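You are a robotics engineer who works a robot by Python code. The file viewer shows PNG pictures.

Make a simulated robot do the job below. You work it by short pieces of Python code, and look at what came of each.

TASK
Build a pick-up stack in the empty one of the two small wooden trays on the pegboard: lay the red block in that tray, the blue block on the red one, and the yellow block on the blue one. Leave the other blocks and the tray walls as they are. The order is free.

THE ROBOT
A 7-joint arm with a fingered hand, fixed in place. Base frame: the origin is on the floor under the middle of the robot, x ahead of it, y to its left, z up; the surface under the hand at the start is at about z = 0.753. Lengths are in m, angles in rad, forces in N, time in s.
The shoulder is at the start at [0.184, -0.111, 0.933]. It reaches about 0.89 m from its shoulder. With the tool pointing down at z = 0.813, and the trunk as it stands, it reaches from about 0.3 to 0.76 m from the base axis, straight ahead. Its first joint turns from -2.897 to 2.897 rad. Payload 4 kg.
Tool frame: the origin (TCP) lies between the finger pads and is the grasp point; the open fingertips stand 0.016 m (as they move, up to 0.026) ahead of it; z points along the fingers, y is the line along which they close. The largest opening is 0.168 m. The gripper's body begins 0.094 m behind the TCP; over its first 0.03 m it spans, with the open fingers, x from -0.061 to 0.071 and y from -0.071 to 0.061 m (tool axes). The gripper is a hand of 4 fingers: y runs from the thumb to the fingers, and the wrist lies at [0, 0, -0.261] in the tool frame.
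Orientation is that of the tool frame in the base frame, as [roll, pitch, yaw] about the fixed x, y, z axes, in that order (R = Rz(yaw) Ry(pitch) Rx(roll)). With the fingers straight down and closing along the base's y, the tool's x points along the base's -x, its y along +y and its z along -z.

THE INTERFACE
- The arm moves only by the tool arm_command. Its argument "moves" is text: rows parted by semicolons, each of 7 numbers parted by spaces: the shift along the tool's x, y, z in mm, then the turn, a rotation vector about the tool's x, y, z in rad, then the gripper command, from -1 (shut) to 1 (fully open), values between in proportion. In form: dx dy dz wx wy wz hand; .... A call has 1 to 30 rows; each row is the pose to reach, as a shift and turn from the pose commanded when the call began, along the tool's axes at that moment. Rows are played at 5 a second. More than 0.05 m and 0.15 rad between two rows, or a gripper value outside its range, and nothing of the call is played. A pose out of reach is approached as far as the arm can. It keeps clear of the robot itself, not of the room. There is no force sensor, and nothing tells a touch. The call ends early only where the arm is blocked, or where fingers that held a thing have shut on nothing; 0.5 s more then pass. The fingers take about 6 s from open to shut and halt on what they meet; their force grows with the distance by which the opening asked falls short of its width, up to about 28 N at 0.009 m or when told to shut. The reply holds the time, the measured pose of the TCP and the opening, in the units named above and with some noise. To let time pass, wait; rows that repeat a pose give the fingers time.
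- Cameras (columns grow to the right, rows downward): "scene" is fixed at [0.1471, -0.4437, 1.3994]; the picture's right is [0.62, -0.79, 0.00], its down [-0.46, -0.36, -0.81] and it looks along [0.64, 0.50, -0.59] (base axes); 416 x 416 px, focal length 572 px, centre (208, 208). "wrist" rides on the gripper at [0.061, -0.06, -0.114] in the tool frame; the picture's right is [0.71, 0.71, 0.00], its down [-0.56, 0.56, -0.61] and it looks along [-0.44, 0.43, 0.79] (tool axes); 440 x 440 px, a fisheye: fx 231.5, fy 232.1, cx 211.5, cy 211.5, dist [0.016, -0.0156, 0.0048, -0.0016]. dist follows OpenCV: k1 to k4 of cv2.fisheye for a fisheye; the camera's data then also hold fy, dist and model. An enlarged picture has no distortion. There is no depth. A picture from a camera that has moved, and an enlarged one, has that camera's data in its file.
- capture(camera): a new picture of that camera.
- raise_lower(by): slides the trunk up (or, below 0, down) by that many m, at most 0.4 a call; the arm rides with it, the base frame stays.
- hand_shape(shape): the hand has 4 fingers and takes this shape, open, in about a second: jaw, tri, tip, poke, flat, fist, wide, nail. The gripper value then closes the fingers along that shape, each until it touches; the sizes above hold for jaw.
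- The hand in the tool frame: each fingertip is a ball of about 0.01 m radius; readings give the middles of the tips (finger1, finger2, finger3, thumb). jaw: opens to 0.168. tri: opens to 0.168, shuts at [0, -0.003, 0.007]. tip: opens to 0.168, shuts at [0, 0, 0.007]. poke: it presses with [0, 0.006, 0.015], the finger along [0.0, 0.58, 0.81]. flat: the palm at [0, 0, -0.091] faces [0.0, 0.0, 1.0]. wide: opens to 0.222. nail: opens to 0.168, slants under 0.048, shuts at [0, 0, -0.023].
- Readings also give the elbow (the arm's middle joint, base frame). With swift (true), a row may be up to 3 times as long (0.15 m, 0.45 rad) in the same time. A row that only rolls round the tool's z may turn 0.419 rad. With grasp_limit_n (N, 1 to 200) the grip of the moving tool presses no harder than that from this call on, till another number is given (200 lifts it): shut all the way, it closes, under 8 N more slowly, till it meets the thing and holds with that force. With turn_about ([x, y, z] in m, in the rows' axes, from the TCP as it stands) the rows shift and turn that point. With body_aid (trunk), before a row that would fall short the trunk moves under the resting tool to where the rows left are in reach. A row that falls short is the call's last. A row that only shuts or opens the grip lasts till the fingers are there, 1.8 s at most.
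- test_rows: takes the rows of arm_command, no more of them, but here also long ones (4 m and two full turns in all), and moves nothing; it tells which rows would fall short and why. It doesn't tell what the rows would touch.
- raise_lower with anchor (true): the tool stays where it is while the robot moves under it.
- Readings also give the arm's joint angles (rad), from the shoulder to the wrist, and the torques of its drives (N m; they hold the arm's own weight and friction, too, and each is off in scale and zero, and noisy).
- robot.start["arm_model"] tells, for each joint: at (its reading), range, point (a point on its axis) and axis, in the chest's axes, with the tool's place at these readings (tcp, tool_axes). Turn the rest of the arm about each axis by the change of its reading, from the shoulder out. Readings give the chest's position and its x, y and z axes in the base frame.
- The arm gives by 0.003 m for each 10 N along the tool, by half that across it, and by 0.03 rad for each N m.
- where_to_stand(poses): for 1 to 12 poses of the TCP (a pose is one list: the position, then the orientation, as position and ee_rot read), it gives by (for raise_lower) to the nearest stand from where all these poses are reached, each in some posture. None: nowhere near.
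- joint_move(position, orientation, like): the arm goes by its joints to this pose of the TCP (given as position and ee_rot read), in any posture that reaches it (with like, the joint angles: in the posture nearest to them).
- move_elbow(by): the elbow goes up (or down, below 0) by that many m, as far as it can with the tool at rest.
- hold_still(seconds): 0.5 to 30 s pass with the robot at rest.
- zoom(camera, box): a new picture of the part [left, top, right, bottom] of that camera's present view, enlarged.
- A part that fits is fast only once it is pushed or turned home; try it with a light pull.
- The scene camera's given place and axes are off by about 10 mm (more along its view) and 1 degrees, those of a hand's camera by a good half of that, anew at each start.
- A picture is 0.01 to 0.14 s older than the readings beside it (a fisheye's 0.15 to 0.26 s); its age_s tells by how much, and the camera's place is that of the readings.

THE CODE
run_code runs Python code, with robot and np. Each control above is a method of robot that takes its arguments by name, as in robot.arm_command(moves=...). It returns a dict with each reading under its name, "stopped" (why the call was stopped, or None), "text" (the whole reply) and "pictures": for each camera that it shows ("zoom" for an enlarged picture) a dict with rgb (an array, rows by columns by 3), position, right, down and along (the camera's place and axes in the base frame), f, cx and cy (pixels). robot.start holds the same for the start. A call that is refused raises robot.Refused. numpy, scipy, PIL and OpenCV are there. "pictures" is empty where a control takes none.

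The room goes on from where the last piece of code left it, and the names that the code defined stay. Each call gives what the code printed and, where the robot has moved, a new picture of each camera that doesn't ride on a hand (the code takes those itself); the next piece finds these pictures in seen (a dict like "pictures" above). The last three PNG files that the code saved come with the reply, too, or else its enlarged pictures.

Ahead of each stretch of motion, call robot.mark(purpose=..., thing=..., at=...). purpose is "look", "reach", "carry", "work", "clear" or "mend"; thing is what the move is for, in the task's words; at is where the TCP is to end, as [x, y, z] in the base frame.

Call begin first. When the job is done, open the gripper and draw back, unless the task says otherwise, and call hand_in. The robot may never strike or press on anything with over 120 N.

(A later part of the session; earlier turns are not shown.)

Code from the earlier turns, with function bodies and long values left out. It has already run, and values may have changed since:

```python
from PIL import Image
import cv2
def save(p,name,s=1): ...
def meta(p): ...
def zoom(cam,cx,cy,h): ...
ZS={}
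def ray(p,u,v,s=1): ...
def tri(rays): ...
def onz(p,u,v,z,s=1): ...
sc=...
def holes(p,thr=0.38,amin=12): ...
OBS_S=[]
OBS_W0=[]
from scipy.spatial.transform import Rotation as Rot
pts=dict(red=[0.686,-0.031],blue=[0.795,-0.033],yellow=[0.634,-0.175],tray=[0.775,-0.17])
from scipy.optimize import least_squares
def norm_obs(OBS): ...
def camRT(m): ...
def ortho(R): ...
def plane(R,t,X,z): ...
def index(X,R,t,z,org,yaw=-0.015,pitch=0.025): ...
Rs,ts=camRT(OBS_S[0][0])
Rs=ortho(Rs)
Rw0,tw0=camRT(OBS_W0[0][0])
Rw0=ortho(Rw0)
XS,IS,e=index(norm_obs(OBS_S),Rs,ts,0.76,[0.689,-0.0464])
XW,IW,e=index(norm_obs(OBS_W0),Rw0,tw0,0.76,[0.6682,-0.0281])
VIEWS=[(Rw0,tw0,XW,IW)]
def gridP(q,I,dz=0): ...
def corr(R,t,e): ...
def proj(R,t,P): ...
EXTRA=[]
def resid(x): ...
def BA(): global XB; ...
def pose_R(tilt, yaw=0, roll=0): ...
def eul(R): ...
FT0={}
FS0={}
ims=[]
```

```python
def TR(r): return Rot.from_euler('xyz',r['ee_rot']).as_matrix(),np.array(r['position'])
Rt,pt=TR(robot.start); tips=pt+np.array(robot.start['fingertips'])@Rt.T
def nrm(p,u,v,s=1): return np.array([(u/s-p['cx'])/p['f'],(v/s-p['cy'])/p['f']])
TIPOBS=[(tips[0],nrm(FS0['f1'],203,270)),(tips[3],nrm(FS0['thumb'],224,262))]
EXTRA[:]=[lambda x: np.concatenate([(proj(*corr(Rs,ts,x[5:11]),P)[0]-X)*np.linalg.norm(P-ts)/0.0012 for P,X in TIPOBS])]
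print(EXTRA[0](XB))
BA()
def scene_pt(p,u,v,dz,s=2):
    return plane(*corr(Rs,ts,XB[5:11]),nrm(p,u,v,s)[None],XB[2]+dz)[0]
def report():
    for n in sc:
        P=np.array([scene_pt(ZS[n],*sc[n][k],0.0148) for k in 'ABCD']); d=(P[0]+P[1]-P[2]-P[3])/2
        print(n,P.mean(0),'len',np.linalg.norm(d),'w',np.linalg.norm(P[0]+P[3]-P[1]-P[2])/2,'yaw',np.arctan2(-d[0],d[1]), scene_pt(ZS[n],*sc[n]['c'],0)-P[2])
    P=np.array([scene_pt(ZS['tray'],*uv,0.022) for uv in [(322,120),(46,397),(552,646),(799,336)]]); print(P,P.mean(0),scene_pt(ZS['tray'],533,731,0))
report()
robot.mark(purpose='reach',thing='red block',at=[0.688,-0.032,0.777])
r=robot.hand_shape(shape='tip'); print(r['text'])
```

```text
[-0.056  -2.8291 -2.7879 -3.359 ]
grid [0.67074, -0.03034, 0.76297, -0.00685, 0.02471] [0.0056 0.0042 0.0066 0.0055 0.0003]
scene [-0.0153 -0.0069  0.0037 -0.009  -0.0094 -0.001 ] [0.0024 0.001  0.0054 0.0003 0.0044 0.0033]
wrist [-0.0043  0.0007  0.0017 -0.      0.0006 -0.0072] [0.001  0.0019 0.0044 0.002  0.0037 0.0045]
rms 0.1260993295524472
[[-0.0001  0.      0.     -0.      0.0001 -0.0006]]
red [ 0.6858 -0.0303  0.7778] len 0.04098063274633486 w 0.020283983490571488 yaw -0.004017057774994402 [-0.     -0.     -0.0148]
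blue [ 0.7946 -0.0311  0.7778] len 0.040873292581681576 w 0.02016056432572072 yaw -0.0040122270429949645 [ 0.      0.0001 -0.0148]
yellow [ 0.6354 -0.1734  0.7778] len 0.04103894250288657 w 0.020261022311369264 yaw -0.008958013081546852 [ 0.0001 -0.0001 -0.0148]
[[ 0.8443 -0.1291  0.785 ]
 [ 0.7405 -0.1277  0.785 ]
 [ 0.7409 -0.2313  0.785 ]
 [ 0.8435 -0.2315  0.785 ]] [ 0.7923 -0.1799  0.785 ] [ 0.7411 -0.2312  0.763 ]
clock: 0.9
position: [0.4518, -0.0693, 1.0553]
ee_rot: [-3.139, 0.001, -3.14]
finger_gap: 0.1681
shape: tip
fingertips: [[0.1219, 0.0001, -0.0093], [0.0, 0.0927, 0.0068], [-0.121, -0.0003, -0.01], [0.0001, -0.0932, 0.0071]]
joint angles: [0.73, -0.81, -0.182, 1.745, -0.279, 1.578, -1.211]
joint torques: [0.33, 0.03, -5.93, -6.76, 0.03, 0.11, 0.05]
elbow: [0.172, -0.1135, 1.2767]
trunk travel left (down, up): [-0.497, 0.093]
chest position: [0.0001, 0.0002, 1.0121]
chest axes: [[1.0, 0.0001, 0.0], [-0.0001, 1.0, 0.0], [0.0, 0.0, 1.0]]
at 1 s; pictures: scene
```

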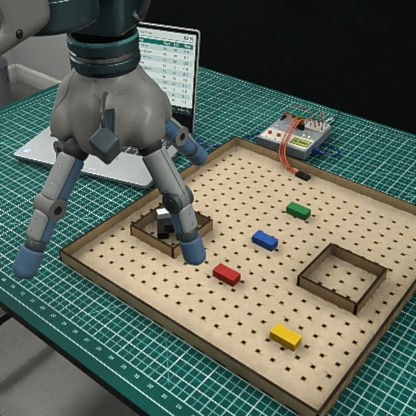

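```python
LAST=r
CR=np.diag([-1.,1,-1]); CP=np.array([0.4518,-0.0694,1.0553])
CR=TR(r)[0]
def row(R,p,g,R0=None,p0=None):
    R0=CR if R0 is None else R0; p0=CP if p0 is None else p0
    d=R0.T@(np.array(p)-p0)*1000; w=Rot.from_matrix(R0.T@R).as_rotvec()
    return ' '.join(f'{v:.2f}' for v in d)+' '+' '.join(f'{v:.4f}' for v in w)+f' {g:.4f}'
for n,p,yw in [('blue',[0.797,-0.032],0),('tray',[0.793,-0.181],0)]:
    for t in (0.1,0.13,0.15,0.17,0.19,0.21):
        R=pose_R(t,yw)
        rr=robot.test_rows(moves=';'.join([row(R,[0.686,-0.03,0.85],0),row(R,p+[0.83],0),row(R,p+[0.775],0)]))
        print(n,t,rr['text'])
```

```text
blue 0.1 every row is in reach
fingertips at the last pose, as now bent (base frame): [[0.676, -0.032, 0.772], [0.799, 0.061, 0.767], [0.917, -0.032, 0.796], [0.798, -0.125, 0.767]]
blue 0.13 every row is in reach
fingertips at the last pose, as now bent (base frame): [[0.677, -0.032, 0.768], [0.799, 0.061, 0.767], [0.917, -0.032, 0.8], [0.799, -0.125, 0.767]]
blue 0.15 every row is in reach
fingertips at the last pose, as now bent (base frame): [[0.677, -0.032, 0.766], [0.799, 0.061, 0.767], [0.916, -0.032, 0.802], [0.799, -0.125, 0.767]]
blue 0.17 every row is in reach
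fingertips at the last pose, as now bent (base frame): [[0.677, -0.032, 0.764], [0.799, 0.061, 0.767], [0.915, -0.032, 0.804], [0.799, -0.125, 0.767]]
blue 0.19 every row is in reach
fingertips at the last pose, as now bent (base frame): [[0.677, -0.032, 0.761], [0.799, 0.061, 0.767], [0.915, -0.032, 0.807], [0.799, -0.125, 0.767]]
blue 0.21 every row is in reach
fingertips at the last pose, as now bent (base frame): [[0.677, -0.032, 0.759], [0.799, 0.061, 0.767], [0.914, -0.032, 0.809], [0.799, -0.125, 0.767]]
tray 0.1 would fall short: row 2, 3 (row 2: the arm can't take that pose from this posture; short by 0.021 m and 0.0 rad; no clear posture reaches the last pose from here; it does with the tool turned by [0.192, -0.192, 0.017] rad about the base axes; with body_aid the robot looks for a place from which the rows are in reach)
fingertips at the last pose, as now bent (base frame): [[0.672, -0.181, 0.772], [0.794, -0.088, 0.767], [0.913, -0.181, 0.796], [0.794, -0.274, 0.767]]
tray 0.13 would fall short: row 2, 3 (row 2: the arm can't take that pose from this posture; short by 0.012 m and 0.0 rad; no clear posture reaches the last pose from here; it does with the tool turned by [0.175, -0.192, 0.017] rad about the base axes; with body_aid the robot looks for a place from which the rows are in reach)
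fingertips at the last pose, as now bent (base frame): [[0.672, -0.181, 0.768], [0.795, -0.088, 0.767], [0.912, -0.181, 0.8], [0.794, -0.274, 0.767]]
tray 0.15 would fall short: row 2 (row 2: the arm can't take that pose from this posture; short by 0.005 m and 0.0 rad; another posture of the arm reaches the last pose; with body_aid the robot looks for a place from which the rows are in reach)
fingertips at the last pose, as now bent (base frame): [[0.672, -0.181, 0.766], [0.795, -0.088, 0.767], [0.912, -0.181, 0.802], [0.794, -0.274, 0.767]]
tray 0.17 every row is in reach
fingertips at the last pose, as now bent (base frame): [[0.673, -0.181, 0.764], [0.795, -0.088, 0.767], [0.911, -0.181, 0.804], [0.795, -0.274, 0.767]]
tray 0.19 every row is in reach
fingertips at the last pose, as now bent (base frame): [[0.673, -0.181, 0.761], [0.795, -0.088, 0.767], [0.91, -0.181, 0.807], [0.795, -0.274, 0.767]]
tray 0.21 every row is in reach
fingertips at the last pose, as now bent (base frame): [[0.673, -0.181, 0.759], [0.795, -0.088, 0.767], [0.91, -0.181, 0.809], [0.795, -0.274, 0.767]]
at 1 s; pictures: scene
```

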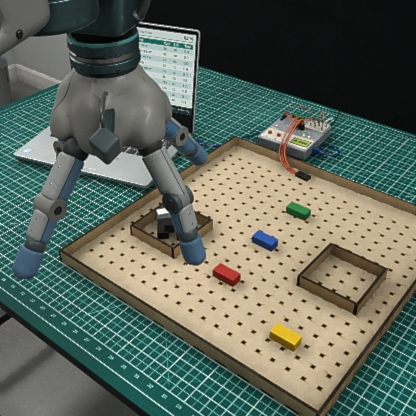

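```python
from scipy.spatial.transform import Slerp
from scipy.interpolate import CubicSpline
def G(op): return 2*op/0.168-1
CG=1.0
def ease(n):
    s=np.arange(1,n+1)/n; return s*s*(3-2*s)
def bez(P,s):
    P=[np.array(p,float) for p in P]
    while len(P)>1: P=[a*(1-s)+b*s for a,b in zip(P[:-1],P[1:])]
    return P[0]
def plan(ctrl,R1=None,g1=None,n=10,gfrac=1.0):
    R1=CR if R1 is None else R1; g1=CG if g1 is None else g1
    ss=np.linspace(0,1,400); C=np.array([bez([CP]+list(ctrl),s) for s in ss])
    L=np.r_[0,np.cumsum(np.linalg.norm(np.diff(C,axis=0),axis=1))]+ss*1e-9; L/=L[-1]
    sl=Slerp([0,1],Rot.from_matrix([CR,R1])); out=[]
    for i,s in enumerate(ease(n)):
        p=np.array([np.interp(s,L,C[:,k]) for k in range(3)])
        out.append((sl(min(s,1)).as_matrix(),p,CG+(g1-CG)*min(1,(i+1)/n/gfrac)))
    return out
def txt(W): return ';'.join(row(*w) for w in W)
def play(W,**kw):
    global CR,CP,CG,LAST
    r=robot.arm_command(moves=txt(W),**kw); LAST=r
    CR,CP,CG=W[-1]
    print(r['text']); print('stopped',r['stopped'],'cmd',CP,np.round(eul(CR),3))
    return r
TILT=0.14
tgt=[0.684,-0.031,0.84]
W=plan([[0.66,-0.035,0.95],tgt],pose_R(TILT,-0.005),G(0.056),n=20,gfrac=0.9)
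print(robot.test_rows(moves=txt(W))['text'])
robot.mark(purpose='reach',thing='red block',at=[0.685,-0.031,0.779])
r=play(W)
W1=robot.capture(camera='wrist')['pictures']['wrist']; save(W1,'w1.png',2)
```

```text
every row is in reach
fingertips at the last pose, as now bent (base frame): [[0.564, -0.03, 0.832], [0.686, 0.062, 0.832], [0.803, -0.031, 0.866], [0.685, -0.124, 0.832]]
clock: 5.4
position: [0.6855, -0.0315, 0.8392]
ee_rot: [3.139, 0.135, 3.137]
finger_gap: 0.0559
shape: tip
fingertips: [[0.1233, 0.0003, -0.0131], [-0.0003, 0.0376, 0.0064], [-0.123, -0.0004, -0.0138], [0.0002, -0.0368, 0.0058]]
joint angles: [0.487, -0.593, 0.604, 1.484, 0.023, 0.918, -1.477]
joint torques: [0.21, 0.0, -14.81, -6.64, 0.13, -0.11, 0.05]
elbow: [0.3818, -0.0602, 1.2071]
joints allow a turn about the tool's z of: [4.538, -1.571]
trunk travel left (down, up): [-0.497, 0.093]
chest position: [0.0002, 0.0003, 1.0122]
chest axes: [[1.0, 0.0, -0.0001], [0.0, 1.0, -0.0001], [0.0001, 0.0001, 1.0]]
stopped None cmd [ 0.684 -0.031  0.84 ] [3.142 0.14  3.137]
at 5 s; pictures: scene, w1.png
```

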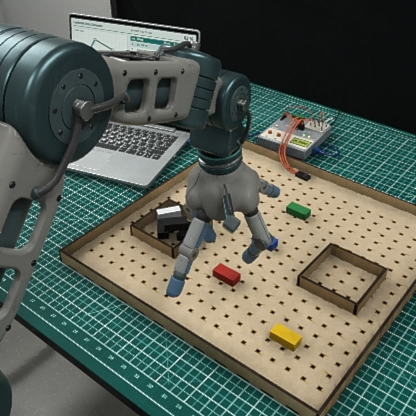

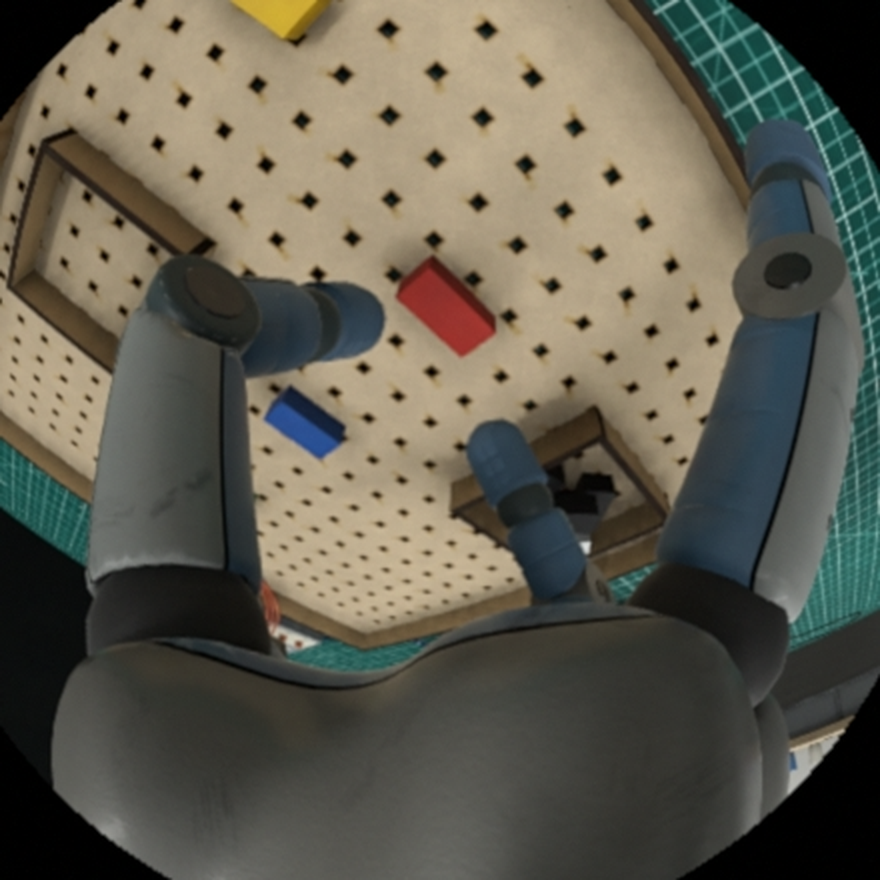

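```python
def add_view(boxes=None,h=42):
    O=[]
    boxes=boxes or [(cx,cy) for cx in range(90,350,62) for cy in range(50,300,60)]
    for cx,cy in boxes:
        try: p=zoom('wrist',cx,cy,h)
        except Exception as e: continue
        H=holes(p,amin=30)
        if len(H): O.append((meta(p),H))
    R,t=camRT(O[0][0]); R=ortho(R); X=norm_obs(O)
    Rc,tc=corr(R,t,XB[11:17])
    X,I,e=index(X,Rc,tc,XB[2],XB[:2],XB[3],XB[4])
    dv=plane(Rc,tc,X,XB[2])-gridP(XB[:5],I)
    print('holes',len(X),e,'offset',dv.mean(0),dv.std(0))
    return (R,t,X,I)
v=add_view()
Z1=zoom('wrist',222,165,60); save(Z1,'a.png',2)
Z1s=zoom('scene',225,240,60); save(Z1s,'b.png',2)
Z1t=zoom('wrist',135,165,65); save(Z1t,'c.png',2)
```

```text
holes 207 0.0015015066521694134 offset [0.0008 0.0005 0.    ] [0.0021 0.0023 0.    ]
at 5 s; pictures: a.png, b.png, c.png
```

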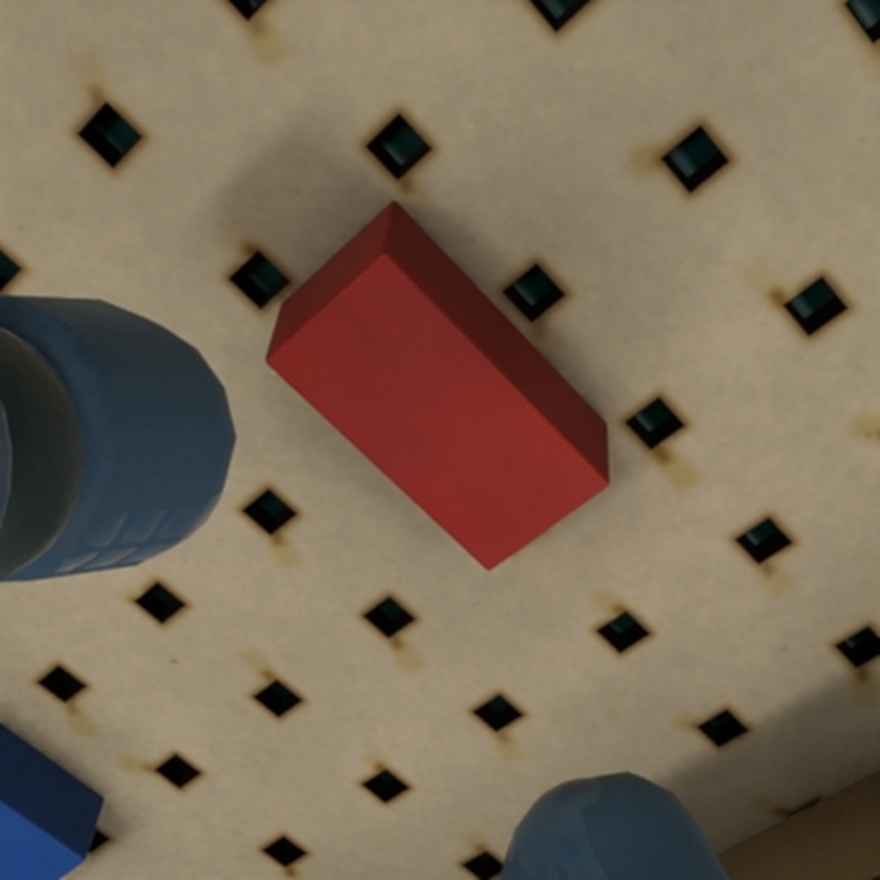

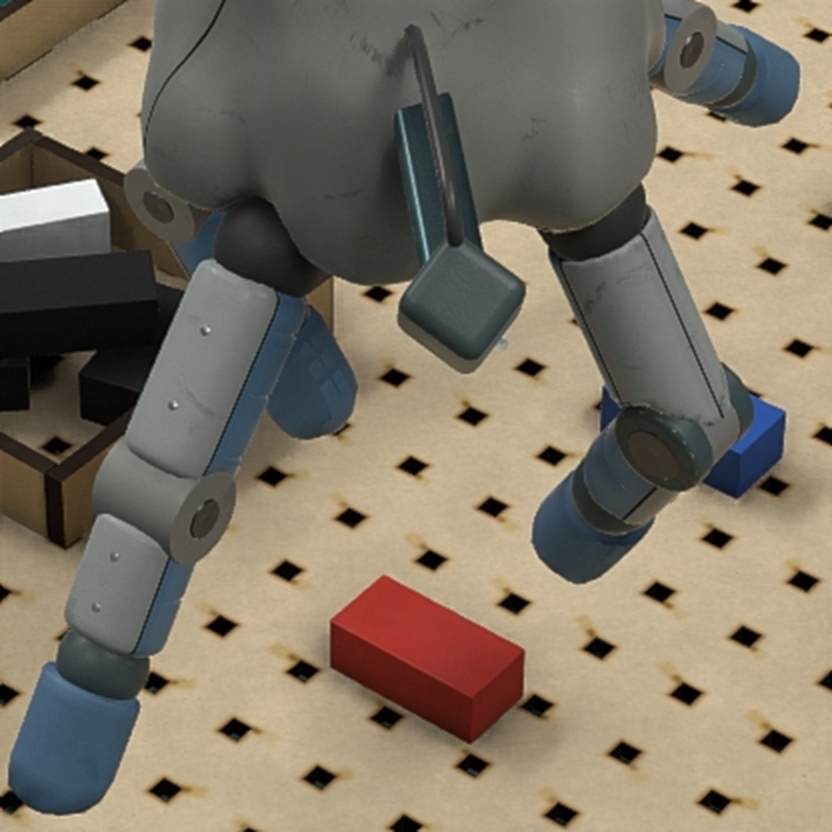

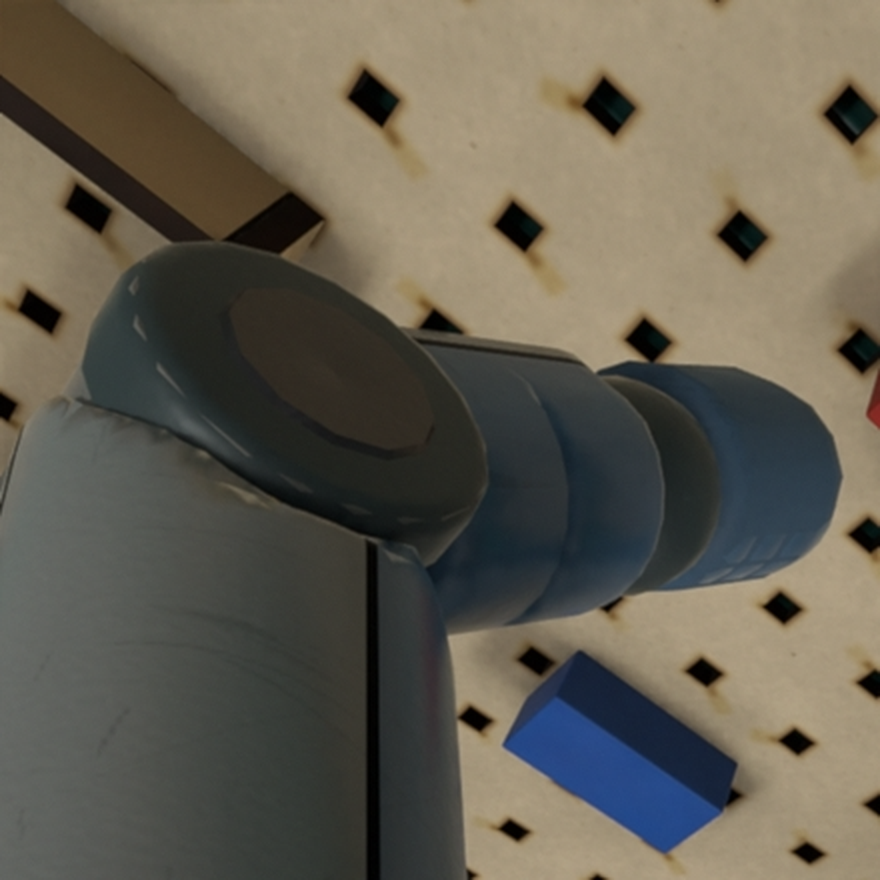

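```python
VIEWS.append(v)
Rt,pt=TR(LAST); tips=pt+np.array(LAST['fingertips'])@Rt.T
def topix(p,P,s=2,cam='scene'):
    if cam=='scene': X=proj(*corr(Rs,ts,XB[5:11]),P)
    else:
        R,t=camRT(p); X=proj(*corr(ortho(R),t,XB[11:17]),P)
    return (X*p['f']+[p['cx'],p['cy']])*s
BA(); report()
print(topix(Z1s,tips)); print(topix(Z1,tips,cam='w')); print(topix(Z1t,tips,cam='w'))
def tool_plane(p,u,v,x,cam='scene',s=2):
    if cam=='scene': R,t=corr(Rs,ts,XB[5:11])
    else:
        R,t=camRT(p); R,t=corr(ortho(R),t,XB[11:17])
    d=Rt.T@(R@np.r_[nrm(p,u,v,s),1]); o=Rt.T@(t-pt); return o+d*(x-o[0])/d[0]
print('thumb tip',tool_plane(Z1s,575,540,0),'knuckle',tool_plane(Z1s,652,455,0.014),tool_plane(Z1t,330,372,0.014,'w'))
print('f2 knuckle',tool_plane(Z1s,158,208,0.012))
print('wall h',[(h,scene_pt(ZS['tray'],552,646,h)-scene_pt(ZS['tray'],533,731,0)) for h in(0.02,0.021,0.022)])
TI=np.array([scene_pt(ZS['tray'],*uv,0.0215) for uv in [(331,141),(84,395),(534,620),(762,339)]]); print(TI,TI.mean(0))
```

```text
grid [0.67692, -0.02495, 0.75526, -0.00153, 0.02513] [0.002  0.0023 0.0026 0.003  0.0001]
scene [-0.0124 -0.0077 -0.0008 -0.0091 -0.0136 -0.0042] [0.0016 0.0009 0.0035 0.0003 0.0024 0.0018]
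wrist [-0.0045  0.0023  0.0039  0.0004  0.0048 -0.0106] [0.001  0.001  0.0035 0.0014 0.0023 0.0026]
rms 0.17547869710604655
[[ 0.      0.0002  0.0002 -0.0006 -0.0006 -0.0012]
 [-0.0001 -0.0002 -0.0001  0.0007  0.001   0.0004]]
red [ 0.6925 -0.0247  0.7701] len 0.04170234987108751 w 0.020641334700996324 yaw 0.0013016298735109468 [-0.0002 -0.0002 -0.0148]
blue [ 0.8032 -0.0248  0.7701] len 0.04159316741615344 w 0.020515788808283163 yaw 0.0013065663434090042 [-0.0002 -0.0001 -0.0148]
yellow [ 0.6419 -0.1705  0.7701] len 0.0417616765266288 w 0.020617950193231135 yaw -0.003639400409325075 [-0.0001 -0.0002 -0.0148]
[[ 0.8544 -0.1243  0.7773]
 [ 0.7488 -0.1234  0.7773]
 [ 0.7498 -0.2289  0.7773]
 [ 0.8542 -0.2285  0.7773]] [ 0.8018 -0.1763  0.7773] [ 0.7495 -0.2289  0.7553]
[[ 64.5007 755.6764]
 [308.5403 387.009 ]
 [749.8366  82.0048]
 [572.3989 522.5626]]
[[2247.6602 -556.1802]
 [ 643.614   898.8182]
 [-362.8903 1381.926 ]
 [  90.9042  418.9369]]
[[2443.3376 -314.0752]
 [1167.0222  843.6452]
 [ 366.1619 1228.0468]
 [ 727.2393  461.8108]]
thumb tip [ 0.     -0.0371  0.0115] knuckle [ 0.014  -0.0693 -0.047 ] [ 0.014  -0.0654 -0.0488]
f2 knuckle [ 0.012   0.0648 -0.0451]
wall h [(0.02, array([0.0022, 0.0006, 0.02  ])), (0.021, array([0.0012, 0.0003, 0.021 ])), (0.022, array([ 0.0002, -0.    ,  0.022 ]))]
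[[ 0.8502 -0.1287  0.7768]
 [ 0.7542 -0.1285  0.7768]
 [ 0.7541 -0.2232  0.7768]
 [ 0.8495 -0.2231  0.7768]] [ 0.802  -0.1759  0.7768]
at 5 s; pictures: none, as the robot has not moved
```

```python
EXTRA.append(lambda x: np.array([(x[2]-0.758)/0.002,(x[4]-0.025)/0.0001]))
BA(); report()
def overlay(p,cam,pts,rad=0.0095,s=2):
    im=np.asarray(p['rgb']).astype(np.uint8); im=cv2.resize(im,None,fx=s,fy=s,interpolation=cv2.INTER_CUBIC)
    if cam=='scene': R,t=corr(Rs,ts,XB[5:11])
    else:
        R,t=camRT(p); R,t=corr(ortho(R),t,XB[11:17])
    for P in pts:
        d=(P-t)/np.linalg.norm(P-t); a=np.cross(d,[0,0,1.]);a/=np.linalg.norm(a);b=np.cross(d,a)
        th=np.linspace(0,2*np.pi,40); C=P+rad*(np.outer(np.cos(th),a)+np.outer(np.sin(th),b))
        U=topix(p,C,s,cam)
        if np.abs(U).max()<5000: cv2.polylines(im,[U.astype(np.int32)],True,(255,255,0),1)
    return im
Za=zoom('wrist',212,195,62); Image.fromarray(overlay(Za,'w',tips)).save('a.png')
ims=[]
for P in tips:
    u=proj(*corr(Rs,ts,XB[5:11]),P)[0]*571.5+208
    p=zoom('scene',int(u[0]),int(u[1])-4,18); ims.append(overlay(p,'scene',tips,s=1))
Image.fromarray(np.vstack([np.hstack(ims[:2]),np.hstack(ims[2:])])).save('b.png')
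```

```text
grid [0.67557, -0.02618, 0.75721, -0.0013, 0.02509] [0.0015 0.0018 0.0016 0.003  0.    ]
scene [-0.0121 -0.0079 -0.0019 -0.009  -0.0138 -0.0043] [0.0015 0.0008 0.0027 0.0003 0.0024 0.0018]
wrist [-0.0046  0.0022  0.0018  0.0005  0.005  -0.0108] [0.001  0.001  0.0023 0.0014 0.0022 0.0026]
rms 0.17882919481319184
[[ 0.      0.0001  0.0004 -0.0005 -0.0006 -0.0012]
 [-0.0001 -0.0001 -0.0004  0.0006  0.001   0.0003]]
red [ 0.691  -0.0259  0.772 ] len 0.041628810048685835 w 0.020605072436321148 yaw 0.0015348732598148107 [-0.0002 -0.0002 -0.0148]
blue [ 0.8016 -0.0261  0.772 ] len 0.04151988587354339 w 0.020479812339280878 yaw 0.0015394868441226406 [-0.0002 -0.0001 -0.0148]
yellow [ 0.6406 -0.1715  0.772 ] len 0.041687967449301075 w 0.020581690622111803 yaw -0.003406039819467432 [-0.     -0.0002 -0.0148]
[[ 0.8527 -0.1253  0.7792]
 [ 0.7473 -0.1245  0.7792]
 [ 0.7483 -0.2298  0.7792]
 [ 0.8525 -0.2293  0.7792]] [ 0.8002 -0.1772  0.7792] [ 0.7481 -0.2297  0.7572]
at 5 s; pictures: a.png, b.png
```

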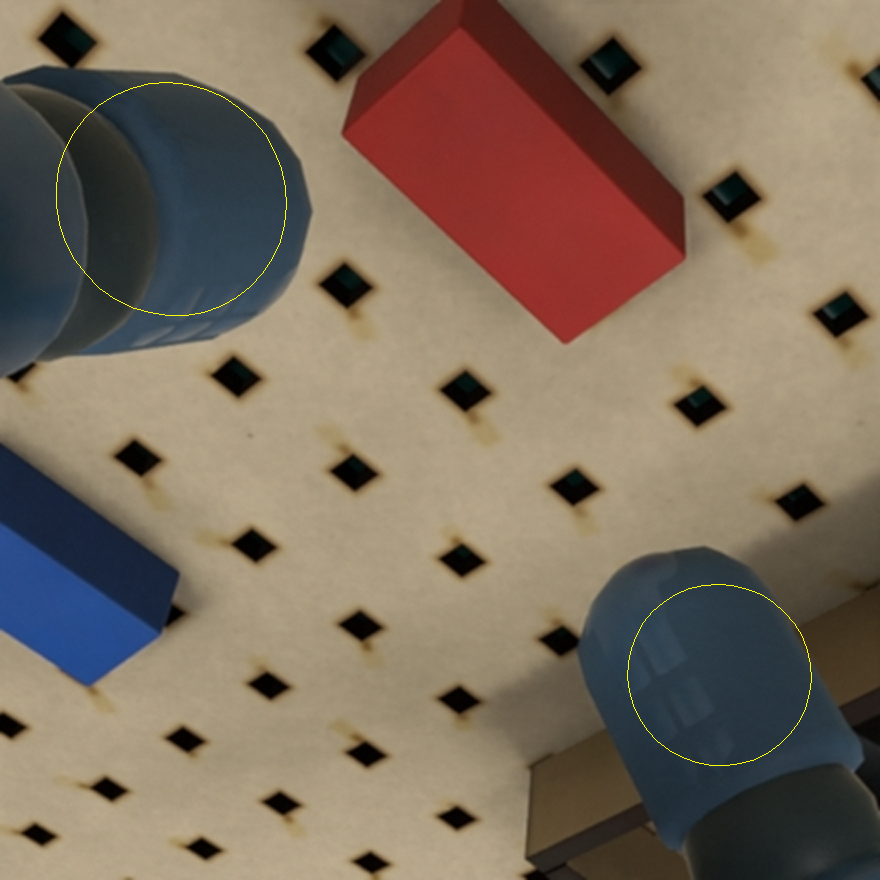

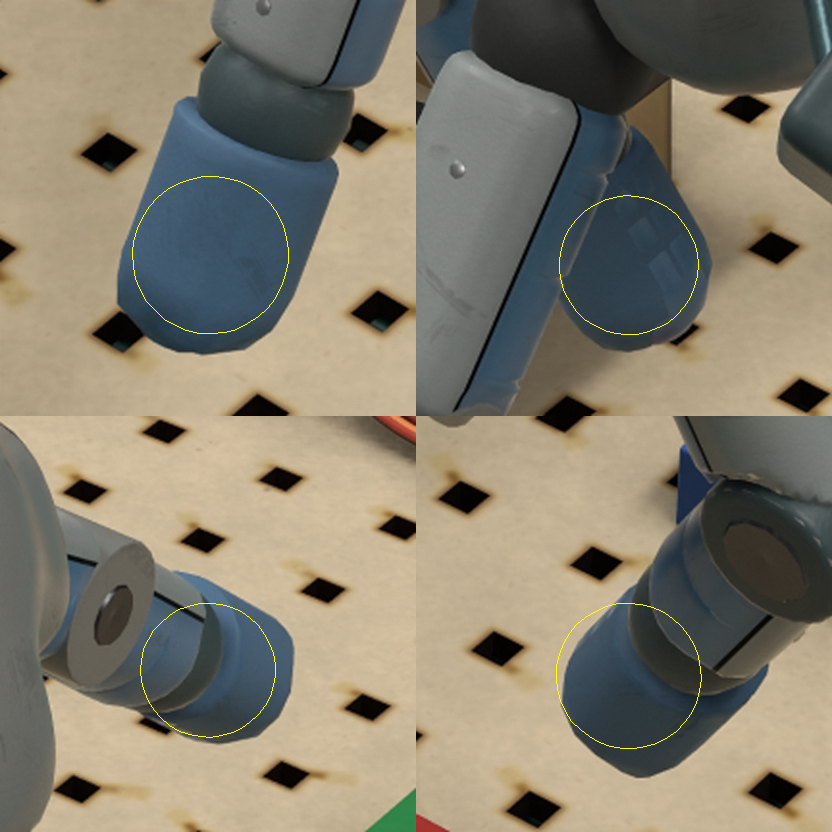

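```python
Zr=zoom('scene',180,325,50); save(Zr,'a.png',2)
Zr2=zoom('wrist',335,60,45); save(Zr2,'b.png',2)
Zt=zoom('wrist',65,125,55); save(Zt,'c.png',2)
```

```text
at 5 s; pictures: a.png, b.png, c.png
```

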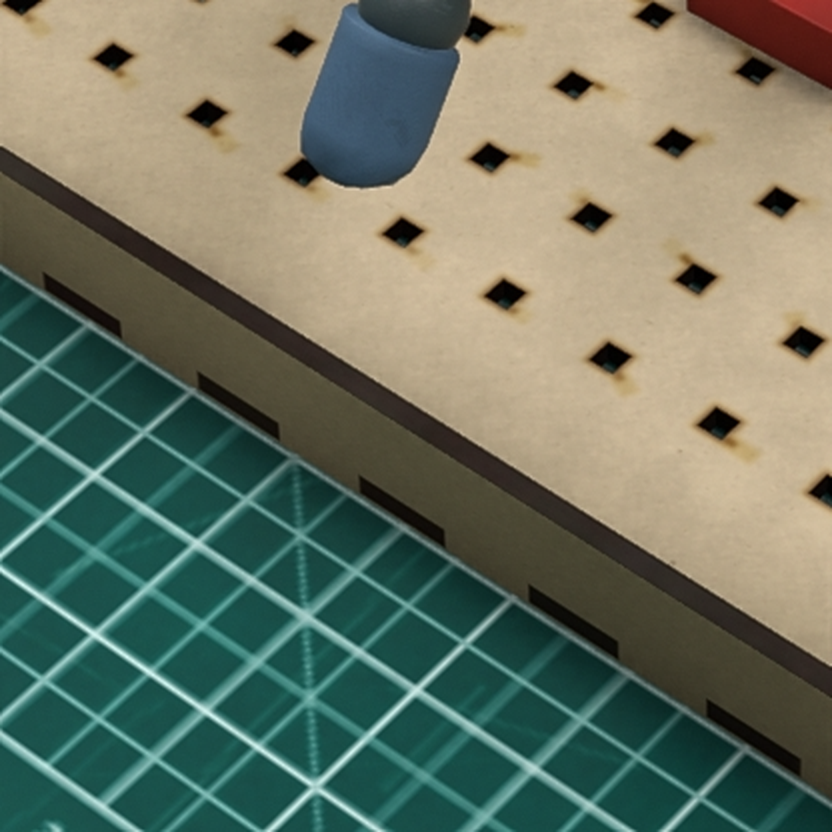

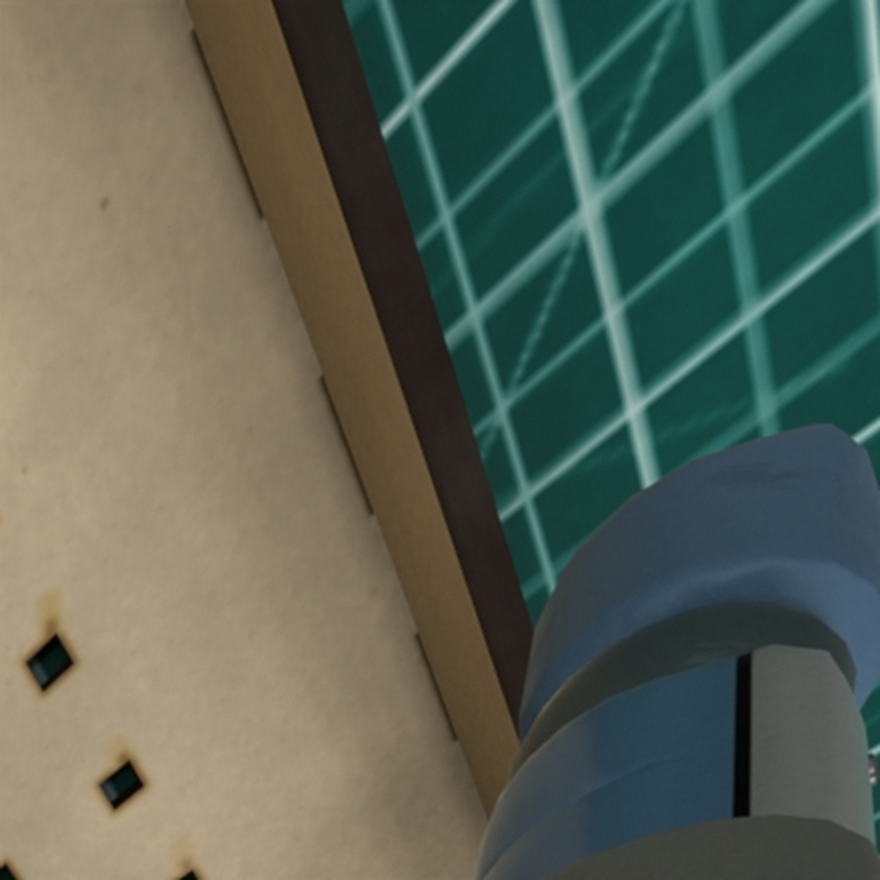

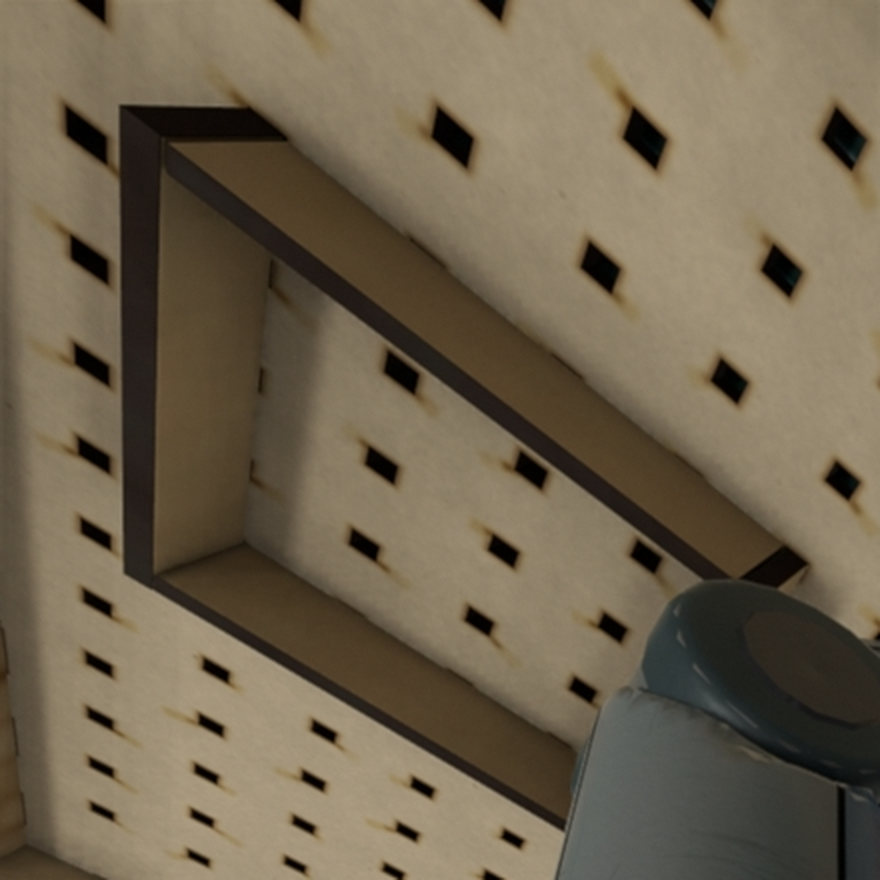

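```python
def wrist_pt(p,u,v,dz,s=2,vi=None):
    R,t=camRT(p); R=ortho(R)
    if vi is not None: R,t=corr(R,t,XB[17+6*vi:23+6*vi])
    return plane(*corr(R,t,XB[11:17]),nrm(p,u,v,s)[None],XB[2]+dz)[0]
print('rim outer @board level',scene_pt(Zr,360,477,0),'bottom',scene_pt(Zr,360,497,-0.005))
print('rim inner base',wrist_pt(Zr2,322,375,0))
for h in (0.016,0.018,0.02,0.022): print(h,scene_pt(Zr,416,434,h),scene_pt(Zr,416,411,h),wrist_pt(Zr2,380,320,h),wrist_pt(Zr2,447,340,h))
for n,uv in dict(C=(120,105),D=(125,573)).items(): print(n,wrist_pt(Zt,*uv,0.022,vi=1))
print('c',wrist_pt(Zt,247,107,0,vi=1),'b',wrist_pt(Zt,806,563,0,vi=1))
print('red',np.mean([wrist_pt(Z1,*uv,0.0148,vi=1) for uv in[(385,252),(609,484),(489,571),(266,359)]],0))
def reach_margin(p,R):
    u=np.array([p[0]-0.06,p[1],0]);u/=np.linalg.norm(u); lo,hi=-0.03,0.04
    for _ in range(6):
        m=(lo+hi)/2; q=np.array(p)+m*u
        t=robot.test_rows(moves=';'.join([row(R,q-0.05*u,0),row(R,q,0)]))['text']
        if t.startswith('every'): lo=m
        else: hi=m
    return round(lo,4)
for yw in (-0.5,-0.61,-0.7):
    for t in (0.14,0.16,0.18):
        print(yw,t,[reach_margin([0.792,-0.177,z],pose_R(t,yw)) for z in (0.776,0.806,0.835)])
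for t in (0.12,0.14,0.16): print('blue',t,[reach_margin([0.8,-0.026,z],pose_R(t,0)) for z in (0.776,0.82)])
```

```text
rim outer @board level [ 0.5508 -0.0342  0.7572] bottom [ 0.5504 -0.0342  0.7522]
rim inner base [ 0.557  -0.0538  0.7572]
0.016 [ 0.5541 -0.0451  0.7732] [ 0.5581 -0.0417  0.7732] [ 0.5553 -0.057   0.7732] [ 0.5502 -0.0494  0.7732]
0.018 [ 0.5528 -0.0464  0.7752] [ 0.5568 -0.0429  0.7752] [ 0.556  -0.0574  0.7752] [ 0.5509 -0.0499  0.7752]
0.02 [ 0.5515 -0.0476  0.7772] [ 0.5555 -0.0441  0.7772] [ 0.5567 -0.0578  0.7772] [ 0.5517 -0.0504  0.7772]
0.022 [ 0.5502 -0.0488  0.7792] [ 0.5541 -0.0454  0.7792] [ 0.5574 -0.0582  0.7792] [ 0.5525 -0.0509  0.7792]
C [ 0.7477 -0.2292  0.7792]
D [ 0.8523 -0.2286  0.7792]
c [ 0.7483 -0.23    0.7572] b [ 0.7483 -0.1244  0.7572]
red [ 0.6907 -0.026   0.772 ]
-0.5 0.14 [0.005, 0.0006, -0.0027]
-0.5 0.16 [0.0083, 0.0061, 0.0028]
-0.5 0.18 [0.0127, 0.0116, 0.0061]
-0.61 0.14 [0.0017, 0.0006, -0.007]
-0.61 0.16 [0.0061, 0.0039, -0.0005]
-0.61 0.18 [0.0105, 0.0094, 0.0039]
-0.7 0.14 [-0.0005, -0.0037, -0.0081]
-0.7 0.16 [0.0028, 0.0017, -0.0037]
-0.7 0.18 [0.0094, 0.0061, -0.0005]
blue 0.12 [0.0127, 0.0072]
blue 0.14 [0.0181, 0.0116]
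blue 0.16 [0.0225, 0.017]
at 5 s; pictures: scene
```

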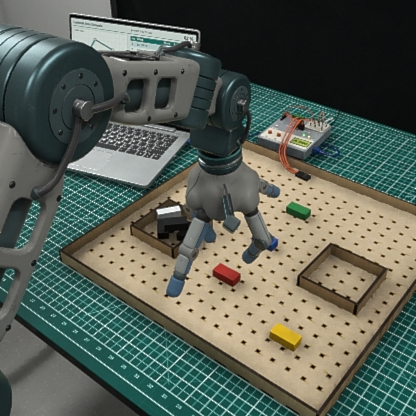

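```python
OFF=np.array(LAST['position'])-CP; print(OFF)
def tcp_for(pinch,R): return np.array(pinch)-R@np.array([0,0.0003,0.0062])-OFF
R=pose_R(0.035,0.0)
tg=tcp_for([0.6905,-0.026,0.7695],R)
W=plan([tg+[0,0,0.04],tg],R,G(0.056),n=9)
robot.mark(purpose='reach',thing='red block',at=tg.tolist())
r=play(W)
def look(n='w.png'):
    p=robot.capture(camera='wrist')['pictures']['wrist']; save(p,n,2); return p
def tipsB(r=None):
    r=r or LAST; Rt,pt=TR(r); return pt+np.array(r['fingertips'])@Rt.T
def szoom(P,h=35):
    u=proj(*corr(Rs,ts,XB[5:11]),np.array(P))[0]*571.5+208
    return zoom('scene',int(min(u[0],416-h)),int(u[1]),h)
print(tipsB())
v=add_view()
Za=zoom('wrist',212,190,62); save(Za,'a.png',2)
Zb=szoom([0.64,-0.026,0.77],55); save(Zb,'b.png',2)
```

```text
[ 0.0015 -0.0005 -0.0008]
clock: 7.5
position: [0.6877, -0.0263, 0.7774]
ee_rot: [-3.141, 0.04, 3.135]
finger_gap: 0.0559
shape: tip
fingertips: [[0.1233, 0.0003, -0.0131], [-0.0003, 0.0376, 0.0064], [-0.123, -0.0004, -0.0138], [0.0002, -0.0368, 0.0058]]
joint angles: [0.429, -0.524, 0.799, 1.374, 0.007, 0.929, -1.478]
joint torques: [0.36, -0.21, -15.91, -5.85, -0.06, -0.07, 0.1]
elbow: [0.4225, -0.0535, 1.1708]
joints allow a turn about the tool's z of: [4.712, -1.571]
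trunk travel left (down, up): [-0.497, 0.093]
chest position: [0.0001, 0.0001, 1.0122]
chest axes: [[1.0, 0.0, 0.0], [0.0, 1.0, 0.0001], [0.0, -0.0001, 1.0]]
stopped None cmd [ 0.6888 -0.0258  0.7765] [-3.142  0.035 -3.142]
[[ 0.564  -0.0252  0.7856]
 [ 0.6885  0.0113  0.771 ]
 [ 0.81   -0.0275  0.7961]
 [ 0.6875 -0.0631  0.7716]]
holes 103 0.0010732814040646504 offset [-0.0015 -0.0031  0.    ] [0.0023 0.0022 0.    ]
at 7 s; pictures: scene, a.png, b.png
```

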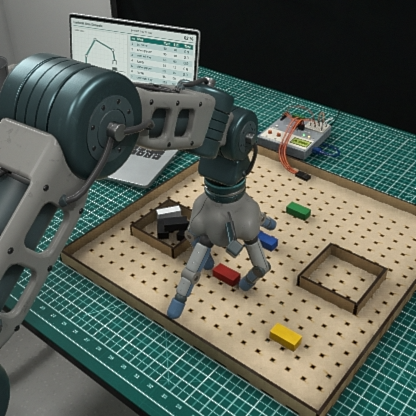

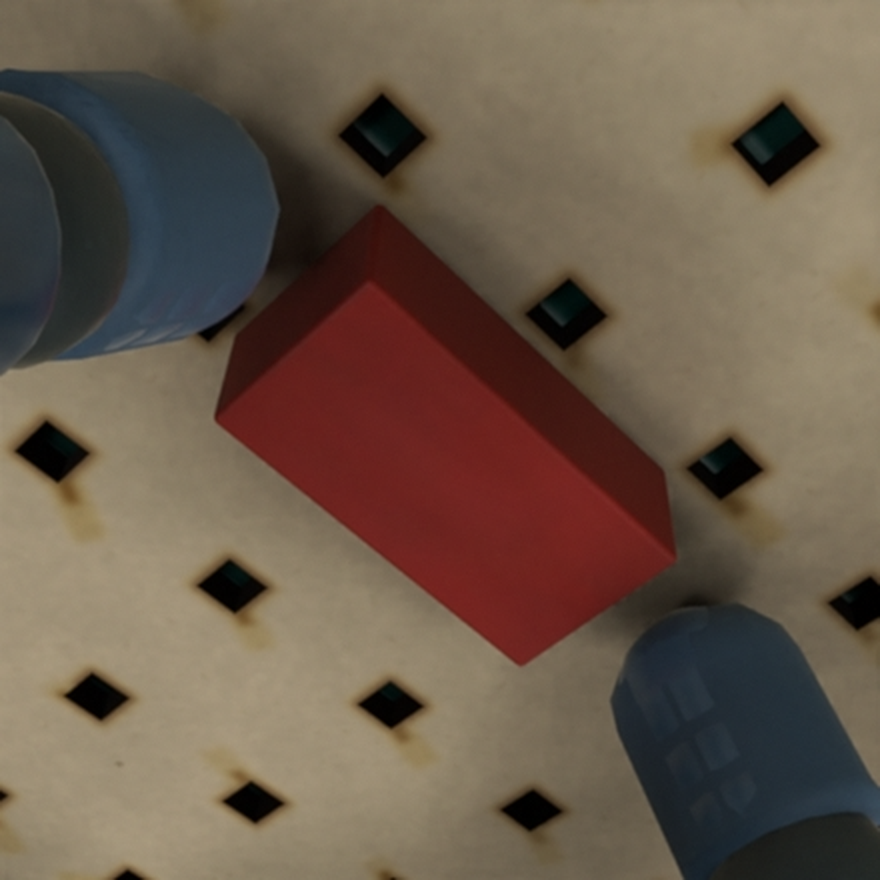

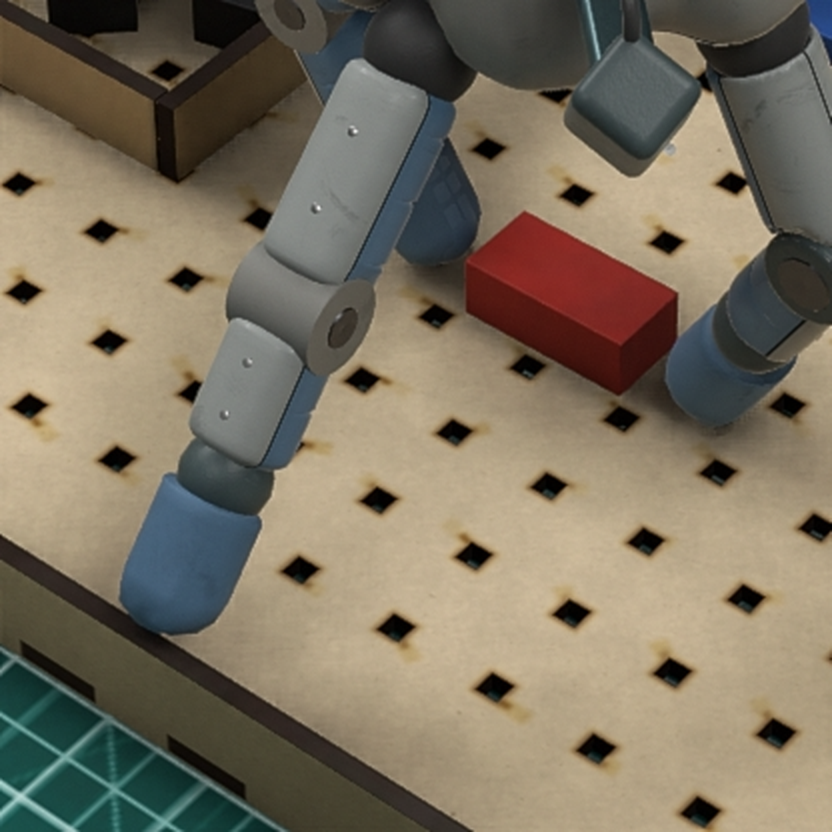

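```python
VIEWS.append(v); BA(); report()
def cam_from_grid(v):
    R,t,X,I=v; R,t=corr(R,t,XB[11:17])
    s=least_squares(lambda e:(proj(*corr(R,t,e),gridP(XB[:5],I))-X).ravel(),np.zeros(6)); 
    return corr(R,t,s.x),s.x,np.sqrt(np.mean(s.fun**2))
for vv in VIEWS: print(vv[1],cam_from_grid(vv)[0][1],cam_from_grid(vv)[1:])
Image.fromarray(overlay(Za,'w',tipsB())).save('a.png');Image.fromarray(overlay(Zb,'scene',tipsB())).save('b.png')
```

```text
grid [0.67614, -0.02736, 0.75663, -0.00484, 0.02518] [0.0014 0.0017 0.0015 0.0027 0.    ]
scene [-0.0132 -0.0078 -0.005  -0.009  -0.011  -0.0022] [0.0014 0.0008 0.0026 0.0003 0.0021 0.0016]
wrist [-0.0045  0.0026  0.0004  0.001   0.0023 -0.0083] [0.001  0.001  0.0023 0.0012 0.002  0.0023]
rms 0.2432677963918018
[[ 0.0001 -0.0003  0.0005 -0.0007 -0.0002 -0.0008]
 [-0.0011 -0.001   0.0005  0.0004  0.0012  0.0004]
 [ 0.0009  0.0014 -0.001   0.0003 -0.0009 -0.0003]]
red [ 0.6917 -0.0271  0.7714] len 0.041780261060296114 w 0.020679772837607215 yaw -0.0020108865367554764 [-0.0002 -0.0002 -0.0148]
blue [ 0.8027 -0.0277  0.7714] len 0.04167085365132066 w 0.02055397275425172 yaw -0.0020069269680900604 [-0.0003 -0.0001 -0.0148]
yellow [ 0.6406 -0.1731  0.7714] len 0.04183960111131372 w 0.020656327669033928 yaw -0.006951446547577263 [-0.0001 -0.0002 -0.0148]
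[[ 0.8536 -0.1274  0.7786]
 [ 0.7478 -0.1262  0.7786]
 [ 0.7485 -0.2319  0.7786]
 [ 0.8531 -0.2319  0.7786]] [ 0.8008 -0.1793  0.7786] [ 0.7482 -0.2319  0.7566]
[ 0.3913 -0.1287  1.1695] [ 0.396  -0.1302  1.17  ] (array([ 0.0002, -0.0005,  0.0006, -0.001 , -0.0004, -0.001 ]), np.float64(7.358280688358718e-05))
[ 0.6098 -0.0909  0.9441] [ 0.615  -0.0937  0.945 ] (array([-0.0011, -0.0011,  0.0005,  0.0004,  0.0013,  0.0005]), np.float64(0.0002405062227780514))
[ 0.6254 -0.0855  0.8876] [ 0.6298 -0.0861  0.8907] (array([ 0.0009,  0.0014, -0.001 ,  0.0003, -0.0009, -0.0003]), np.float64(0.00033421603359091496))
at 7 s; pictures: a.png, b.png
```

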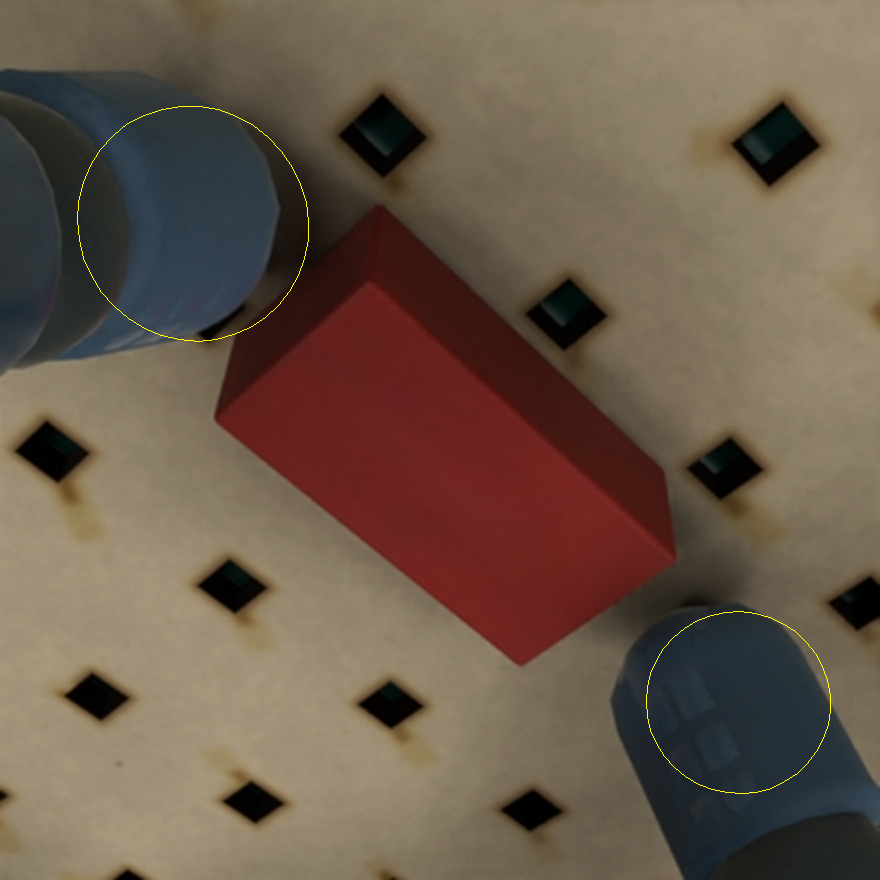

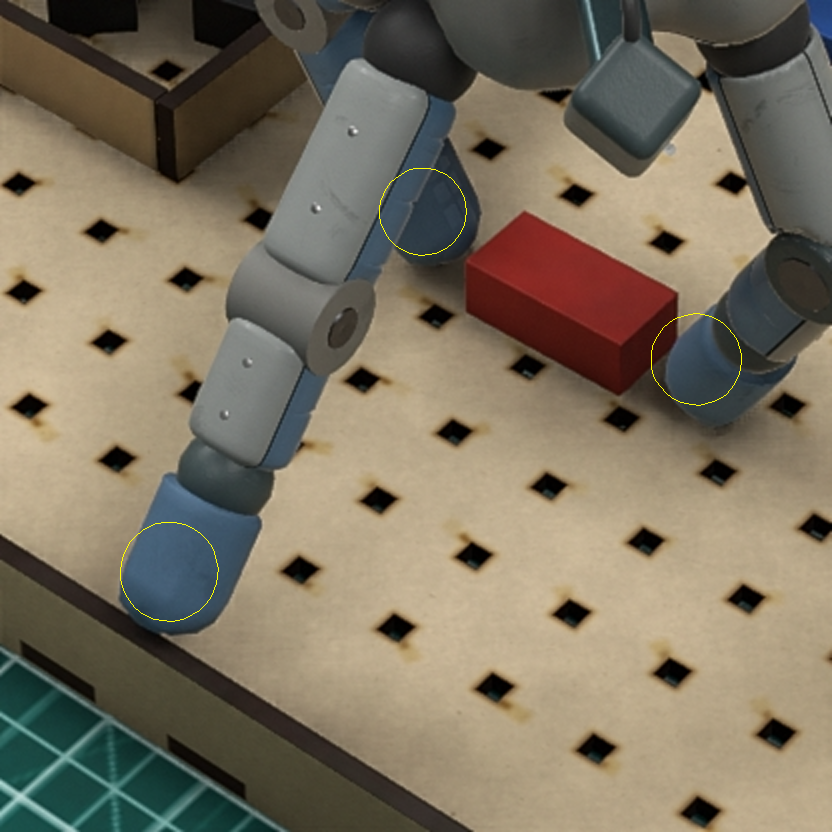

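```python
r=robot.hold_still(seconds=0.5); LAST=r; print(r['text'])
v=add_view(); print(v[1],cam_from_grid(v)[0][1],cam_from_grid(v)[1:])
Za=zoom('wrist',212,190,62); print(meta(Za))
Image.fromarray(overlay(Za,'w',tipsB())).save('a.png')
Zb=szoom([0.69,-0.026,0.775],35); Image.fromarray(overlay(Zb,'scene',tipsB())).save('b.png')
```

```text
clock: 8.0
position: [0.6877, -0.0261, 0.7774]
ee_rot: [-3.141, 0.04, 3.135]
finger_gap: 0.0565
shape: tip
fingertips: [[0.1233, 0.0003, -0.0131], [-0.0003, 0.0376, 0.0064], [-0.123, -0.0004, -0.0138], [0.0002, -0.0368, 0.0058]]
joint angles: [0.429, -0.525, 0.799, 1.374, 0.007, 0.929, -1.477]
joint torques: [0.25, -0.03, -15.72, -6.08, 0.12, 0.02, 0.05]
elbow: [0.4225, -0.0535, 1.1708]
trunk travel left (down, up): [-0.497, 0.093]
chest position: [0.0001, 0.0002, 1.0122]
chest axes: [[1.0, 0.0, 0.0], [0.0, 1.0, 0.0], [0.0, 0.0, 1.0]]
holes 99 0.0021305056619901545 offset [0.0013 0.0013 0.    ] [0.0006 0.0007 0.    ]
[ 0.6253 -0.0854  0.8875] [ 0.6293 -0.0876  0.8879] (array([ 0.0002, -0.0014,  0.0003, -0.0003, -0.0015,  0.0002]), np.float64(0.0004545069948461636))
{'position': array([ 0.6253, -0.0854,  0.8875]), 'right': array([-0.704 ,  0.7097, -0.0282]), 'down': array([0.5343, 0.5552, 0.6375]), 'along': array([ 0.468 ,  0.4337, -0.7699]), 'f': 767.9, 'cx': 218.1, 'cy': 298.5, 'age_s': 0.254}
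at 8 s; pictures: scene, a.png, b.png
```

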